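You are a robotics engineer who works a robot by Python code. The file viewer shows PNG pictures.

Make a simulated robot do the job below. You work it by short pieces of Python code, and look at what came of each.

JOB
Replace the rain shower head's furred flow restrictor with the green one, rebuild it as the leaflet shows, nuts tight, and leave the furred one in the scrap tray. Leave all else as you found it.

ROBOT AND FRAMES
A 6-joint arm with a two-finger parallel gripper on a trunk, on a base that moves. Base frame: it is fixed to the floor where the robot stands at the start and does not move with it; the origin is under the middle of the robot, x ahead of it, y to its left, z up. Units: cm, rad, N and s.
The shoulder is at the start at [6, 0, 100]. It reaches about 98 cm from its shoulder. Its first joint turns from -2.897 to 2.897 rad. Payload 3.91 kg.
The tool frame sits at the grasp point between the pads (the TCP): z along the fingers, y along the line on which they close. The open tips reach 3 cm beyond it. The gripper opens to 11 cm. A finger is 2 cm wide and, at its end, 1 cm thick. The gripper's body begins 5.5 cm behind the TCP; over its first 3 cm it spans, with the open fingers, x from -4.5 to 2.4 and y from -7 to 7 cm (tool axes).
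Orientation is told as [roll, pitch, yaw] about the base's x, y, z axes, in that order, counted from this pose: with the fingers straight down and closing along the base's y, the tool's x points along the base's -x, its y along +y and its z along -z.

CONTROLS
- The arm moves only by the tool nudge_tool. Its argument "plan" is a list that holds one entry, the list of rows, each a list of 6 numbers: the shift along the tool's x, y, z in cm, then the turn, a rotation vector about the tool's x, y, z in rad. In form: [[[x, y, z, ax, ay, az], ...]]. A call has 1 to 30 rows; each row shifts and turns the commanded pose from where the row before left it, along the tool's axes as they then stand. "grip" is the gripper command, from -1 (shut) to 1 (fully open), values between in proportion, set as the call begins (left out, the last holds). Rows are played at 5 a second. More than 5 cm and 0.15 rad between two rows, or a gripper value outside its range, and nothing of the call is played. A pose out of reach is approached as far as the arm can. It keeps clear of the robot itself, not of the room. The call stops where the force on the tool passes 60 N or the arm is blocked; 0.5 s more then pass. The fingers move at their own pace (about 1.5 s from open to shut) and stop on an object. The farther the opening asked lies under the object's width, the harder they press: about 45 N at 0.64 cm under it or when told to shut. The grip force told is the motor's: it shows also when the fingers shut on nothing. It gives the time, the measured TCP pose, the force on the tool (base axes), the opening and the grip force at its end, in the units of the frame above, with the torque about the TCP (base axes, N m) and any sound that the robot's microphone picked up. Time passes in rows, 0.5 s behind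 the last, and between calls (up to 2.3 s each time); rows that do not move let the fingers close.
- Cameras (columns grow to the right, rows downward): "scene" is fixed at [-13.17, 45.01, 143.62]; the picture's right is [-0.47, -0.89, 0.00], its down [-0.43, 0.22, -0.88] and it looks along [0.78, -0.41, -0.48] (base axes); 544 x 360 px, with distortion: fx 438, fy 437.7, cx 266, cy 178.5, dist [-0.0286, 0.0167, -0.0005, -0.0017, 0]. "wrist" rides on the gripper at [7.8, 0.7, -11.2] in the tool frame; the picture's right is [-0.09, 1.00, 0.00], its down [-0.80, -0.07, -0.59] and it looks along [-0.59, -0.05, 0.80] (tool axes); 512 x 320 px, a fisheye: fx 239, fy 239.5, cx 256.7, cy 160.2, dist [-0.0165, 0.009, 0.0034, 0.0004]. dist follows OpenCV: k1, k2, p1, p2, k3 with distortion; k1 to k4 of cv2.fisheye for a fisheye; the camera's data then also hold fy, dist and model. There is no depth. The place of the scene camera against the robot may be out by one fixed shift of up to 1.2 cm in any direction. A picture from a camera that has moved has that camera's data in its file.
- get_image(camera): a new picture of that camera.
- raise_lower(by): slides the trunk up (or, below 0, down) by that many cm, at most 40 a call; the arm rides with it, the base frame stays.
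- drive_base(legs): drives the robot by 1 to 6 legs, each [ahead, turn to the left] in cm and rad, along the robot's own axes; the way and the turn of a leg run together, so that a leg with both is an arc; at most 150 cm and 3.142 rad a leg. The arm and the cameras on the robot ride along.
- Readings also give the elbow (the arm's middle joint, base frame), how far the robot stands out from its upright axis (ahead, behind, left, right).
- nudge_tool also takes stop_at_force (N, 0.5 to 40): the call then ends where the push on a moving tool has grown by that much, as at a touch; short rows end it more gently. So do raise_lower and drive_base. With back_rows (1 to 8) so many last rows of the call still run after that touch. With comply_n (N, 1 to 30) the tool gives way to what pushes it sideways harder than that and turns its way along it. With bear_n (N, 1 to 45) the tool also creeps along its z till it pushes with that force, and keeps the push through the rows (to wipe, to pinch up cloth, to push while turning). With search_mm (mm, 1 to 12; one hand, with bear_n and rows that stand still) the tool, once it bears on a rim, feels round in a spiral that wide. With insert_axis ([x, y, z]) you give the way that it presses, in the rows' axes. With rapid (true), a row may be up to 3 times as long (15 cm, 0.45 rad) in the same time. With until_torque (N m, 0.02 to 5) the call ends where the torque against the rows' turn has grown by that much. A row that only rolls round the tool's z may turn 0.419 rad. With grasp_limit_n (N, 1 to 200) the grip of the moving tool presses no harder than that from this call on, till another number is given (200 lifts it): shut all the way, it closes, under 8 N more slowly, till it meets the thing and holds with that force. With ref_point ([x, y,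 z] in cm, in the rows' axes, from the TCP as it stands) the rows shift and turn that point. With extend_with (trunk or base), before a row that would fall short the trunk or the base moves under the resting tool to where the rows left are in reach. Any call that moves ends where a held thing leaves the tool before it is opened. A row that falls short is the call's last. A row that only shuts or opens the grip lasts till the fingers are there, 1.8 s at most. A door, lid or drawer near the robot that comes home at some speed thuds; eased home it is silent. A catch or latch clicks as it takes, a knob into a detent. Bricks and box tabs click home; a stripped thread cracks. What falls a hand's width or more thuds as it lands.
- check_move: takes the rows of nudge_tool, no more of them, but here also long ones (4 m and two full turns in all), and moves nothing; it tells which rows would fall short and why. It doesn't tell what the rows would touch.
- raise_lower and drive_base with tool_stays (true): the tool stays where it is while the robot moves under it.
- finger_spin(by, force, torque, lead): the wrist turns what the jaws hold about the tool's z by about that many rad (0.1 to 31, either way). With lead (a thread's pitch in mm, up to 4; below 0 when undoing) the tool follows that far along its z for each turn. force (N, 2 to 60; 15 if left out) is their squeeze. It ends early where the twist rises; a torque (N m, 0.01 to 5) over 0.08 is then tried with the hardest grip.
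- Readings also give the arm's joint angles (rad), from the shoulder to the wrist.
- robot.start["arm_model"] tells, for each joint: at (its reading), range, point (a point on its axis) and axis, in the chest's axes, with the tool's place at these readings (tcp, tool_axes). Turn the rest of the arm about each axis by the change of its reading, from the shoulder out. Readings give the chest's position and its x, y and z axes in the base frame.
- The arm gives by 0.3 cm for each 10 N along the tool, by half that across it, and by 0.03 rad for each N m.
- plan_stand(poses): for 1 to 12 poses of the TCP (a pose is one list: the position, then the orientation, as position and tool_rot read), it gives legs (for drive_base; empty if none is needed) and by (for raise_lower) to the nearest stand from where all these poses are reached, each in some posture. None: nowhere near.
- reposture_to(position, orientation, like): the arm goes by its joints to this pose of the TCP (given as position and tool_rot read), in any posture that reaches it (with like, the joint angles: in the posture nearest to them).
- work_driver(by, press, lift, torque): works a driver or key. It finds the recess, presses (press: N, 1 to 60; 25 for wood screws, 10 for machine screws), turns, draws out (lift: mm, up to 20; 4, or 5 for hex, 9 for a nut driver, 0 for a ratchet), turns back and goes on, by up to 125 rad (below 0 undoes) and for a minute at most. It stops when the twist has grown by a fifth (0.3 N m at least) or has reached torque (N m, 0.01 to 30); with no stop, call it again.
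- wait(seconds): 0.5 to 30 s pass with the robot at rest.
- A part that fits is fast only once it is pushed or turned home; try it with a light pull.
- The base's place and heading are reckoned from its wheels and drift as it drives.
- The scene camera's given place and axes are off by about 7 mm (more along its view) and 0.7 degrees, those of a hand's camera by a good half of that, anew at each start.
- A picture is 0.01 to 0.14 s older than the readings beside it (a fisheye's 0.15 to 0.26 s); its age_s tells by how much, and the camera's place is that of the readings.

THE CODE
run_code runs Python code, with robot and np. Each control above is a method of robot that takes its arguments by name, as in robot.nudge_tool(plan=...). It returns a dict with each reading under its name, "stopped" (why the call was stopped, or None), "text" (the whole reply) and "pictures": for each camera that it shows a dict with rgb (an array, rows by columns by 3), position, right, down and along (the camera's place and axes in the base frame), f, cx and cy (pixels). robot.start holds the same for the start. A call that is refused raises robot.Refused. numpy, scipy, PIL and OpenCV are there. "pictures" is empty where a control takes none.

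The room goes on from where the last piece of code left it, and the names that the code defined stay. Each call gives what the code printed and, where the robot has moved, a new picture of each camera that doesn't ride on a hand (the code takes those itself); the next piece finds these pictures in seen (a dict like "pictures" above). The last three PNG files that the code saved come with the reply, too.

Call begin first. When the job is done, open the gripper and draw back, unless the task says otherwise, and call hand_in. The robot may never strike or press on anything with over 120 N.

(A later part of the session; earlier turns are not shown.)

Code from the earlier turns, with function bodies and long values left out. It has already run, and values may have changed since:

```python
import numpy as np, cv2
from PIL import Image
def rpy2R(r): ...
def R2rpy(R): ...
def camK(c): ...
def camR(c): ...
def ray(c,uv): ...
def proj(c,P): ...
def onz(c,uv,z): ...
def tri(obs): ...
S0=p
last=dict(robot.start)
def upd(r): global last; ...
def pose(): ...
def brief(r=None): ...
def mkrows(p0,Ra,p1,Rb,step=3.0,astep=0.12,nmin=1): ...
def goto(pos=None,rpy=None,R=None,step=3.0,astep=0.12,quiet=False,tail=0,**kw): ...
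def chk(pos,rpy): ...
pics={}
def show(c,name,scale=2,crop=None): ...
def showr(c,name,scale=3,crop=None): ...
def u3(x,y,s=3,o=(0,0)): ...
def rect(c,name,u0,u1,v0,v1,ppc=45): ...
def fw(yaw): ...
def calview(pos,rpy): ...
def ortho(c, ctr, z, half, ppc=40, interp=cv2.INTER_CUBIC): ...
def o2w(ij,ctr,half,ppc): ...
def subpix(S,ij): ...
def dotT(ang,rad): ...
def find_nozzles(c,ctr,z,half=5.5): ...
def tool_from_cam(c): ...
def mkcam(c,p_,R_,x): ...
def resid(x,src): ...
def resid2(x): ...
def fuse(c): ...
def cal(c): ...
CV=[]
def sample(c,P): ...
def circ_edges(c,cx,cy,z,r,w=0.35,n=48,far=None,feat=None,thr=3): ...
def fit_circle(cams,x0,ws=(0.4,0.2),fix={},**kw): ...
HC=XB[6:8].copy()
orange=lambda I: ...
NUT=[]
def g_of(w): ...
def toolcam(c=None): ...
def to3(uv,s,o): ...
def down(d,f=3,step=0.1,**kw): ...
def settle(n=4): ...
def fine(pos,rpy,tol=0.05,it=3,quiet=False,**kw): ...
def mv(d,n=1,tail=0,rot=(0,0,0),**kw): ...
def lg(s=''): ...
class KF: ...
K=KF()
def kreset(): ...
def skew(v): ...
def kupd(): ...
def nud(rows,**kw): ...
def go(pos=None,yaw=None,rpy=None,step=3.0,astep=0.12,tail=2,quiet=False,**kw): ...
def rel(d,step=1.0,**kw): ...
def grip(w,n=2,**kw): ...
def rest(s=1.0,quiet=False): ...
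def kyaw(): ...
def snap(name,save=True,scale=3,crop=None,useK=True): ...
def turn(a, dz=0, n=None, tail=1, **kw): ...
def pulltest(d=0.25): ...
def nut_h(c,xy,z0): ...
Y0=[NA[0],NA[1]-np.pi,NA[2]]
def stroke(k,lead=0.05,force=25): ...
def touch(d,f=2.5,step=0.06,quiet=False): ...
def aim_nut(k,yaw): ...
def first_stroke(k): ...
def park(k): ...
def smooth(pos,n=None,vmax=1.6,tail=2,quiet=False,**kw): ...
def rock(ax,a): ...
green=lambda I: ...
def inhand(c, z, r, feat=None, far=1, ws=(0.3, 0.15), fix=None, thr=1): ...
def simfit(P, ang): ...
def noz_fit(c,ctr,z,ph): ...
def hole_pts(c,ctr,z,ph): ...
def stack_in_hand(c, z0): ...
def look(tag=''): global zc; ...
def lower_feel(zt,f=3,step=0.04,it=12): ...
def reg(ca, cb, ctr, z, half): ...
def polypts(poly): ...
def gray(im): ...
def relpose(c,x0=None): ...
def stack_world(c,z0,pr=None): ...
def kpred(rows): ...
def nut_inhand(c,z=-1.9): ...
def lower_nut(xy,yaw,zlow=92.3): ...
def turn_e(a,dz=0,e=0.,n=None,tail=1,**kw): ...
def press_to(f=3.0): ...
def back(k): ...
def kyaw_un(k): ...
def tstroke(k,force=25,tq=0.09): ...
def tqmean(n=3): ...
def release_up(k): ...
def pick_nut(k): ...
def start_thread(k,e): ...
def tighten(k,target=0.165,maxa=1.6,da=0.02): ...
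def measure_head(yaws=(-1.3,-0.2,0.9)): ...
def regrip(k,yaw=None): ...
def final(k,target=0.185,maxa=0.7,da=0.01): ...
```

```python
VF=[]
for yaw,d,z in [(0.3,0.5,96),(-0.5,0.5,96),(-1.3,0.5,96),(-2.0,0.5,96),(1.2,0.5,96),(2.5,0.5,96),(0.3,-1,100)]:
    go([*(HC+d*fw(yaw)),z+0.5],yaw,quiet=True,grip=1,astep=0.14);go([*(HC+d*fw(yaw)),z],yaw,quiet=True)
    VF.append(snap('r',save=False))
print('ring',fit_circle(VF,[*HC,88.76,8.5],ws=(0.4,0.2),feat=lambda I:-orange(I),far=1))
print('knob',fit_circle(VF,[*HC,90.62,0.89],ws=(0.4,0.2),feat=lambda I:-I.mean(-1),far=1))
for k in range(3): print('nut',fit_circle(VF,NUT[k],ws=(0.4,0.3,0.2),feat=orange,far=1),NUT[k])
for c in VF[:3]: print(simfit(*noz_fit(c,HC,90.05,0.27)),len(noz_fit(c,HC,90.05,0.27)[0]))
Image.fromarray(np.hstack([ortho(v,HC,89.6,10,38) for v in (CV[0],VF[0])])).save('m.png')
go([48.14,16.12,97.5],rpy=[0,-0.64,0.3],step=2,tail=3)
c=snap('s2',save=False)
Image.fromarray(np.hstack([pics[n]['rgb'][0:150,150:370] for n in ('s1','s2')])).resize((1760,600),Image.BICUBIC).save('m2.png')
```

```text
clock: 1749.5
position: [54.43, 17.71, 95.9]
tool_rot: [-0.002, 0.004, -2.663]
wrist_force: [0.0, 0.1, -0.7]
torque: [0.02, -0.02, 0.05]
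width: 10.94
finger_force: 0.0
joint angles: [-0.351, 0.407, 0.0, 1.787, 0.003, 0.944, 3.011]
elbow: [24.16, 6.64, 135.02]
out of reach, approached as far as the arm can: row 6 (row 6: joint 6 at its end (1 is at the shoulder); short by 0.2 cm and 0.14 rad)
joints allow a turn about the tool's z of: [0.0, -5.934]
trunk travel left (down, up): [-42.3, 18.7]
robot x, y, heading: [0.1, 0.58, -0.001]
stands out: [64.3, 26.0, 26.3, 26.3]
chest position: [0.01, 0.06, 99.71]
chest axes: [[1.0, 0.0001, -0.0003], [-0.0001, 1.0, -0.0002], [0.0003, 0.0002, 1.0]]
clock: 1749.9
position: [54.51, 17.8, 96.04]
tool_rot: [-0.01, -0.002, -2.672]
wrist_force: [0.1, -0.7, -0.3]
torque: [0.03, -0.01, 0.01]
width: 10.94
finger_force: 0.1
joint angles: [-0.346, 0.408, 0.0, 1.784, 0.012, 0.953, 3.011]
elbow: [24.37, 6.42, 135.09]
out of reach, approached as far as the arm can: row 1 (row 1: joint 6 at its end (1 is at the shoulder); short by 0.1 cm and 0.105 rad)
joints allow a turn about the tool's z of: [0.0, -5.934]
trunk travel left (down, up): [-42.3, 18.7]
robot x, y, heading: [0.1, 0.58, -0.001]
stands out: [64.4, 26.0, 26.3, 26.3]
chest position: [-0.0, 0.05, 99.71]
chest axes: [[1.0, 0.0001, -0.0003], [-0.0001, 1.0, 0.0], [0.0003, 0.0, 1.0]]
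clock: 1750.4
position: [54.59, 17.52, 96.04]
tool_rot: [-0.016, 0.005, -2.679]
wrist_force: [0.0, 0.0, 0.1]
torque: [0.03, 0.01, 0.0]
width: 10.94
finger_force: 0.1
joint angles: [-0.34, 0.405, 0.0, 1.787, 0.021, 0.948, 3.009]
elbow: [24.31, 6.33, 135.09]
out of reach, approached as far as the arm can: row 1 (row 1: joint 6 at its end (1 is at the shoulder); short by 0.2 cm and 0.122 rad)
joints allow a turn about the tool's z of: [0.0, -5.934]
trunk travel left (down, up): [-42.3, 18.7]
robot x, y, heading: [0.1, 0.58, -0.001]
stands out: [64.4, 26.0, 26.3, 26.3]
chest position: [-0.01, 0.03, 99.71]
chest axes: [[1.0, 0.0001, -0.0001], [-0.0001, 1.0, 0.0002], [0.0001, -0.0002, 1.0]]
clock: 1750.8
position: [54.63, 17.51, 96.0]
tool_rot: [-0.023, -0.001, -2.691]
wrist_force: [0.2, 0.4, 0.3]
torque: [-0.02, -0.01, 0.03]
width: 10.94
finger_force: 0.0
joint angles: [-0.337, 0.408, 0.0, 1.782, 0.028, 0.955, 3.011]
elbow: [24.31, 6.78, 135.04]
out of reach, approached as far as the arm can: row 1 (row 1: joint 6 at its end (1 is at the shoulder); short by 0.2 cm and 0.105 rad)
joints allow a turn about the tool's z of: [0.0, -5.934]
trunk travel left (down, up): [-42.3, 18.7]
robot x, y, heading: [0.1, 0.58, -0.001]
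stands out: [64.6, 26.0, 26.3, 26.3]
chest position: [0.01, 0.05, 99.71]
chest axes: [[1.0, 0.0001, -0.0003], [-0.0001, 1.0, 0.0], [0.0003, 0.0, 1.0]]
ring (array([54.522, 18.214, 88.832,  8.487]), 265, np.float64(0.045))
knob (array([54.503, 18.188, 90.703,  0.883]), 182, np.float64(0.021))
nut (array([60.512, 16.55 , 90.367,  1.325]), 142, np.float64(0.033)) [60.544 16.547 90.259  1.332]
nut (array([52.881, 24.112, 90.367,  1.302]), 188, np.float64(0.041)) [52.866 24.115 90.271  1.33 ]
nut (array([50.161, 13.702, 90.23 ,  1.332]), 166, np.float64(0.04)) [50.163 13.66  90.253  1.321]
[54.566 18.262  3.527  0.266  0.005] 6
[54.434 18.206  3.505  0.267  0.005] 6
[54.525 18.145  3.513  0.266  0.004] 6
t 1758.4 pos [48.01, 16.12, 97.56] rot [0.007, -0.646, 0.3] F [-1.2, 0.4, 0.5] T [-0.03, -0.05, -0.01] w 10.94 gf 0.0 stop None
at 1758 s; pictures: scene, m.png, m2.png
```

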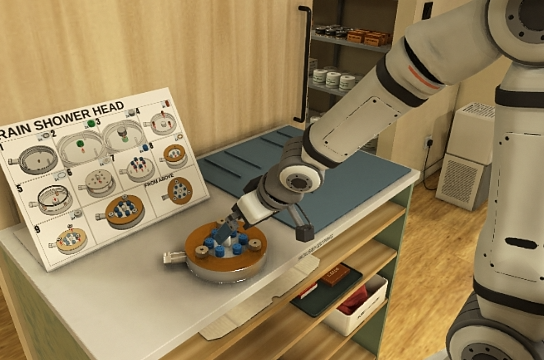

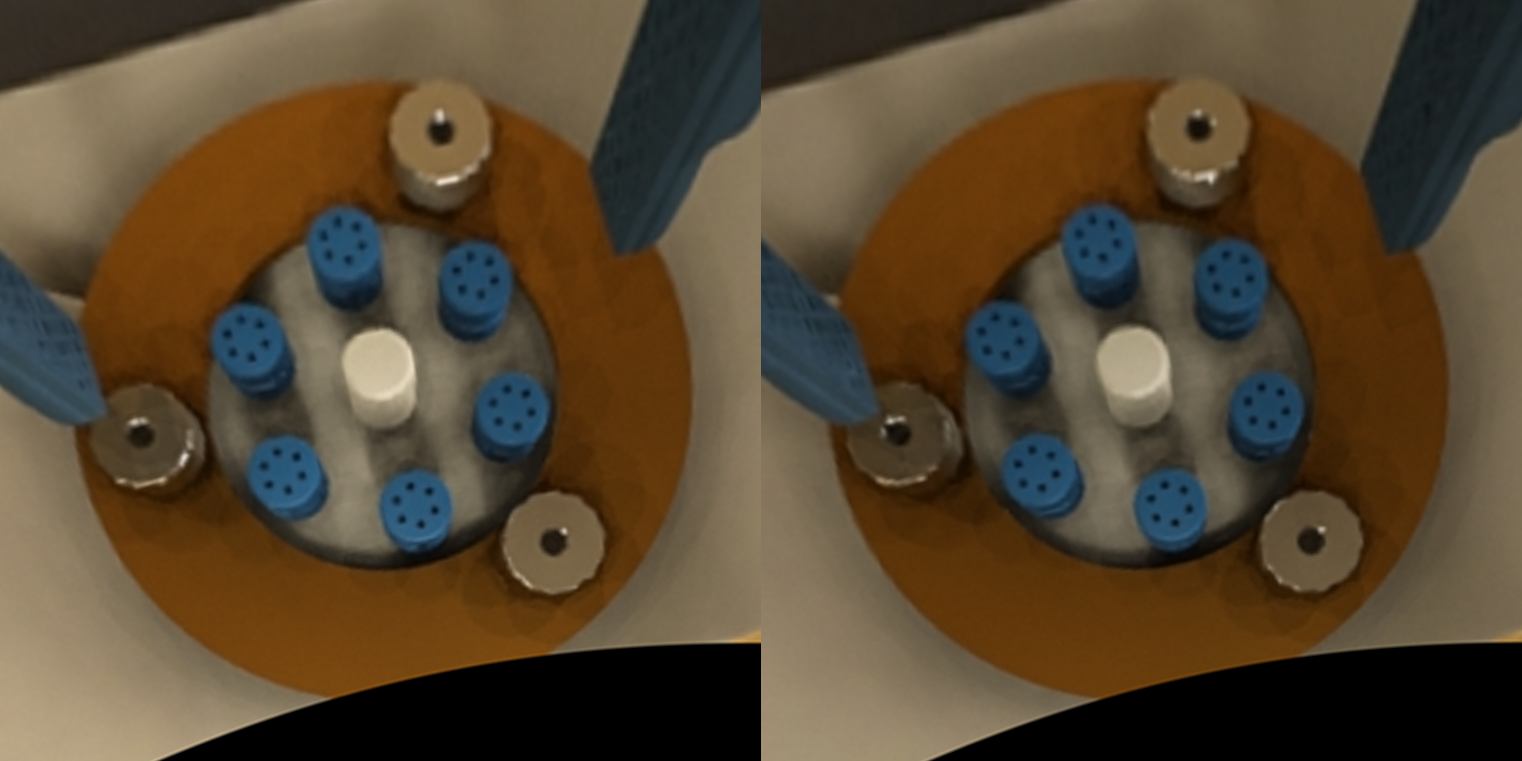

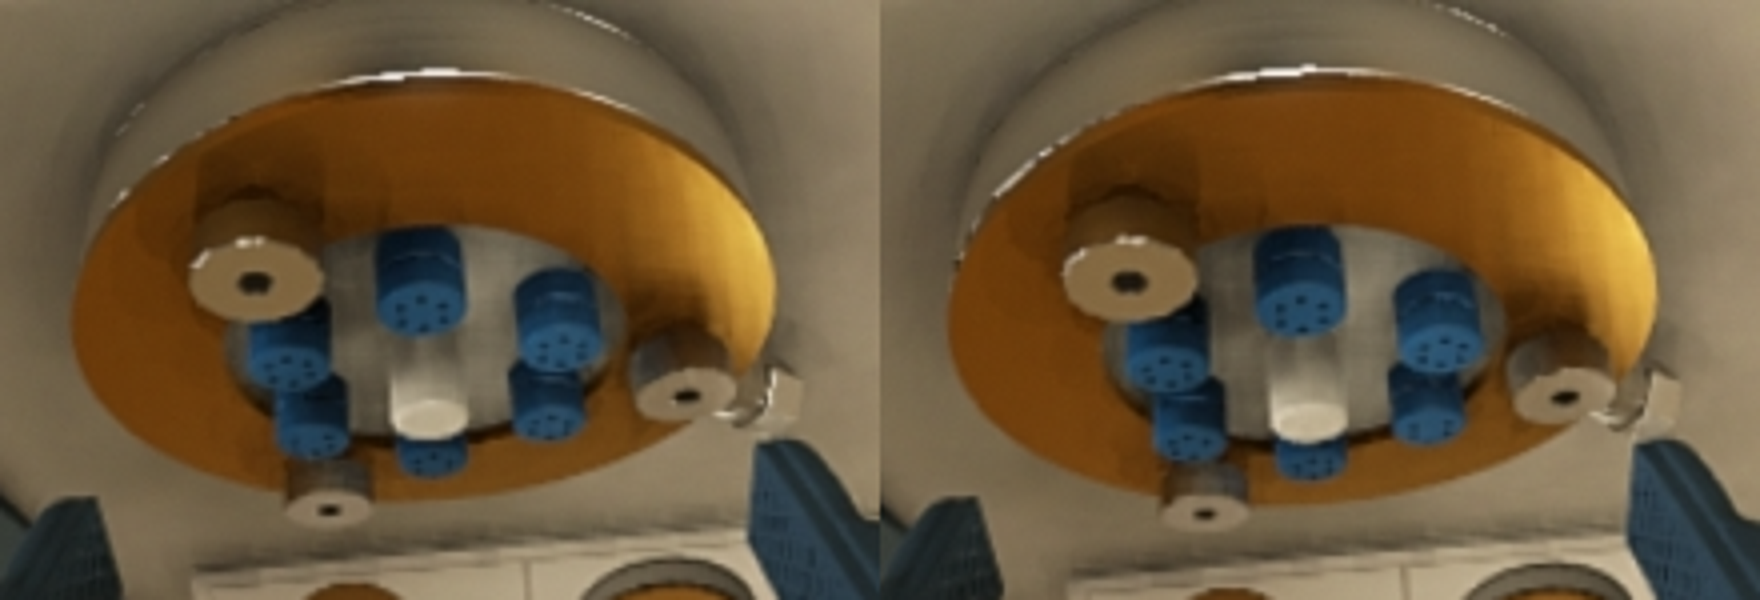

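```python
go([47,14,107],rpy=[0,-0.3,0.2],step=2,quiet=True)
go([34.2,-25.96,105.7],rpy=[0,0,0],step=3,grip=1)
rest(1)
sc=robot.get_image(camera='scene')['pictures']['scene']
Image.fromarray(np.vstack([S0['rgb'][85:300,0:430],sc['rgb'][85:300,0:430]])).resize((1290,1290),Image.LANCZOS).save('m.png')
show(sc,'m2',12,(280,135,345,180))
```

```text
t 1763.4 pos [33.84, -26.16, 105.3] rot [0.005, 0.0, 0.002] F [0.0, 0.3, 0.1] T [-0.01, 0.0, 0.0] w 10.94 gf 0.0 stop None
t 1764.4 pos [33.86, -26.11, 105.31] rot [0.003, 0.0, 0.002] F [-0.3, -0.5, 0.2] T [0.0, -0.02, 0.01] w 10.94 gf 0.0 stop None
at 1764 s; pictures: scene, m.png, m2.png
```

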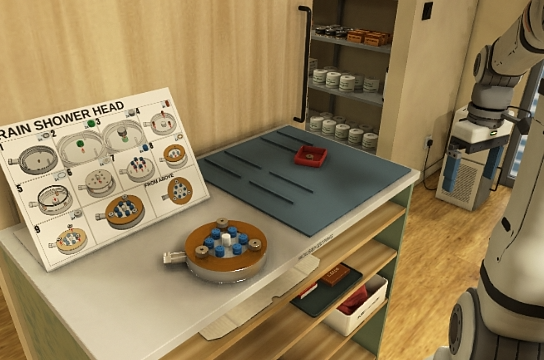

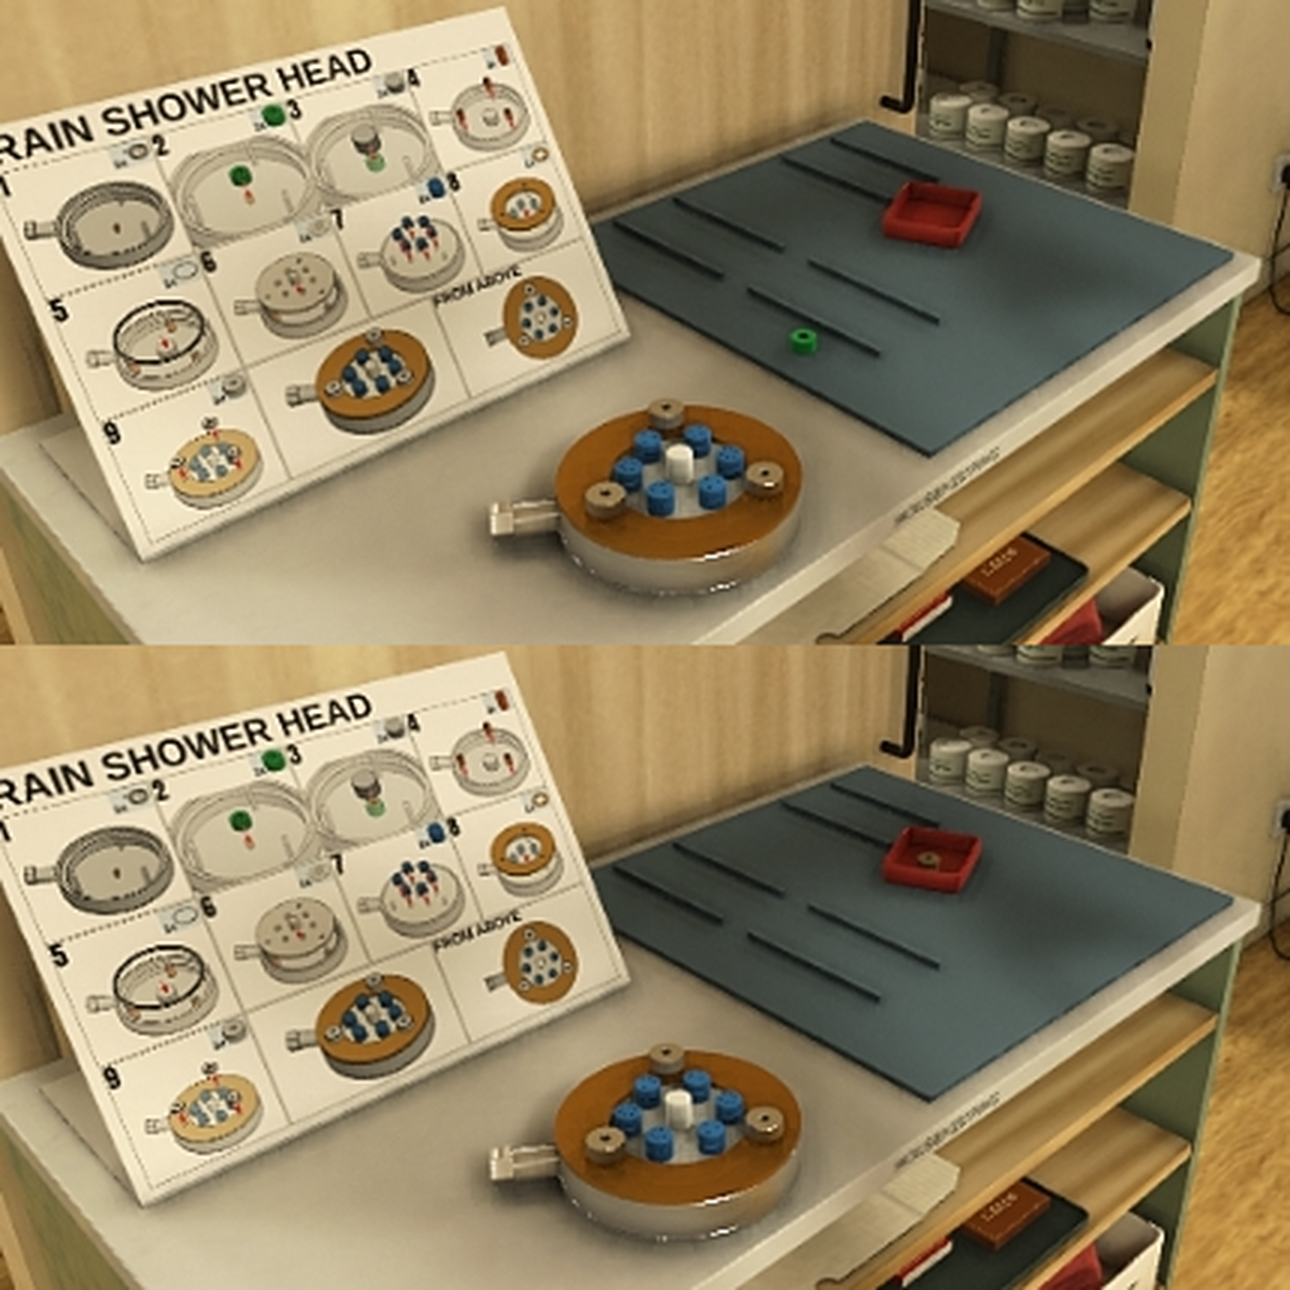

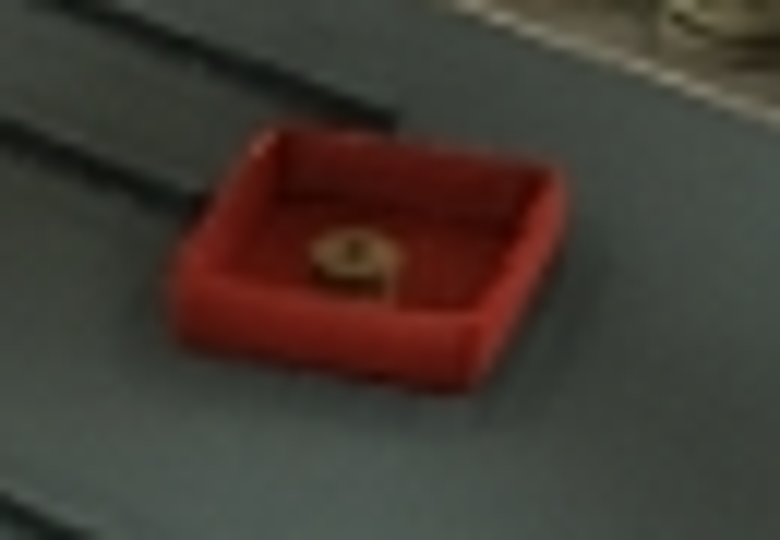

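Request:
hand_in()

```text
Handed in.
```

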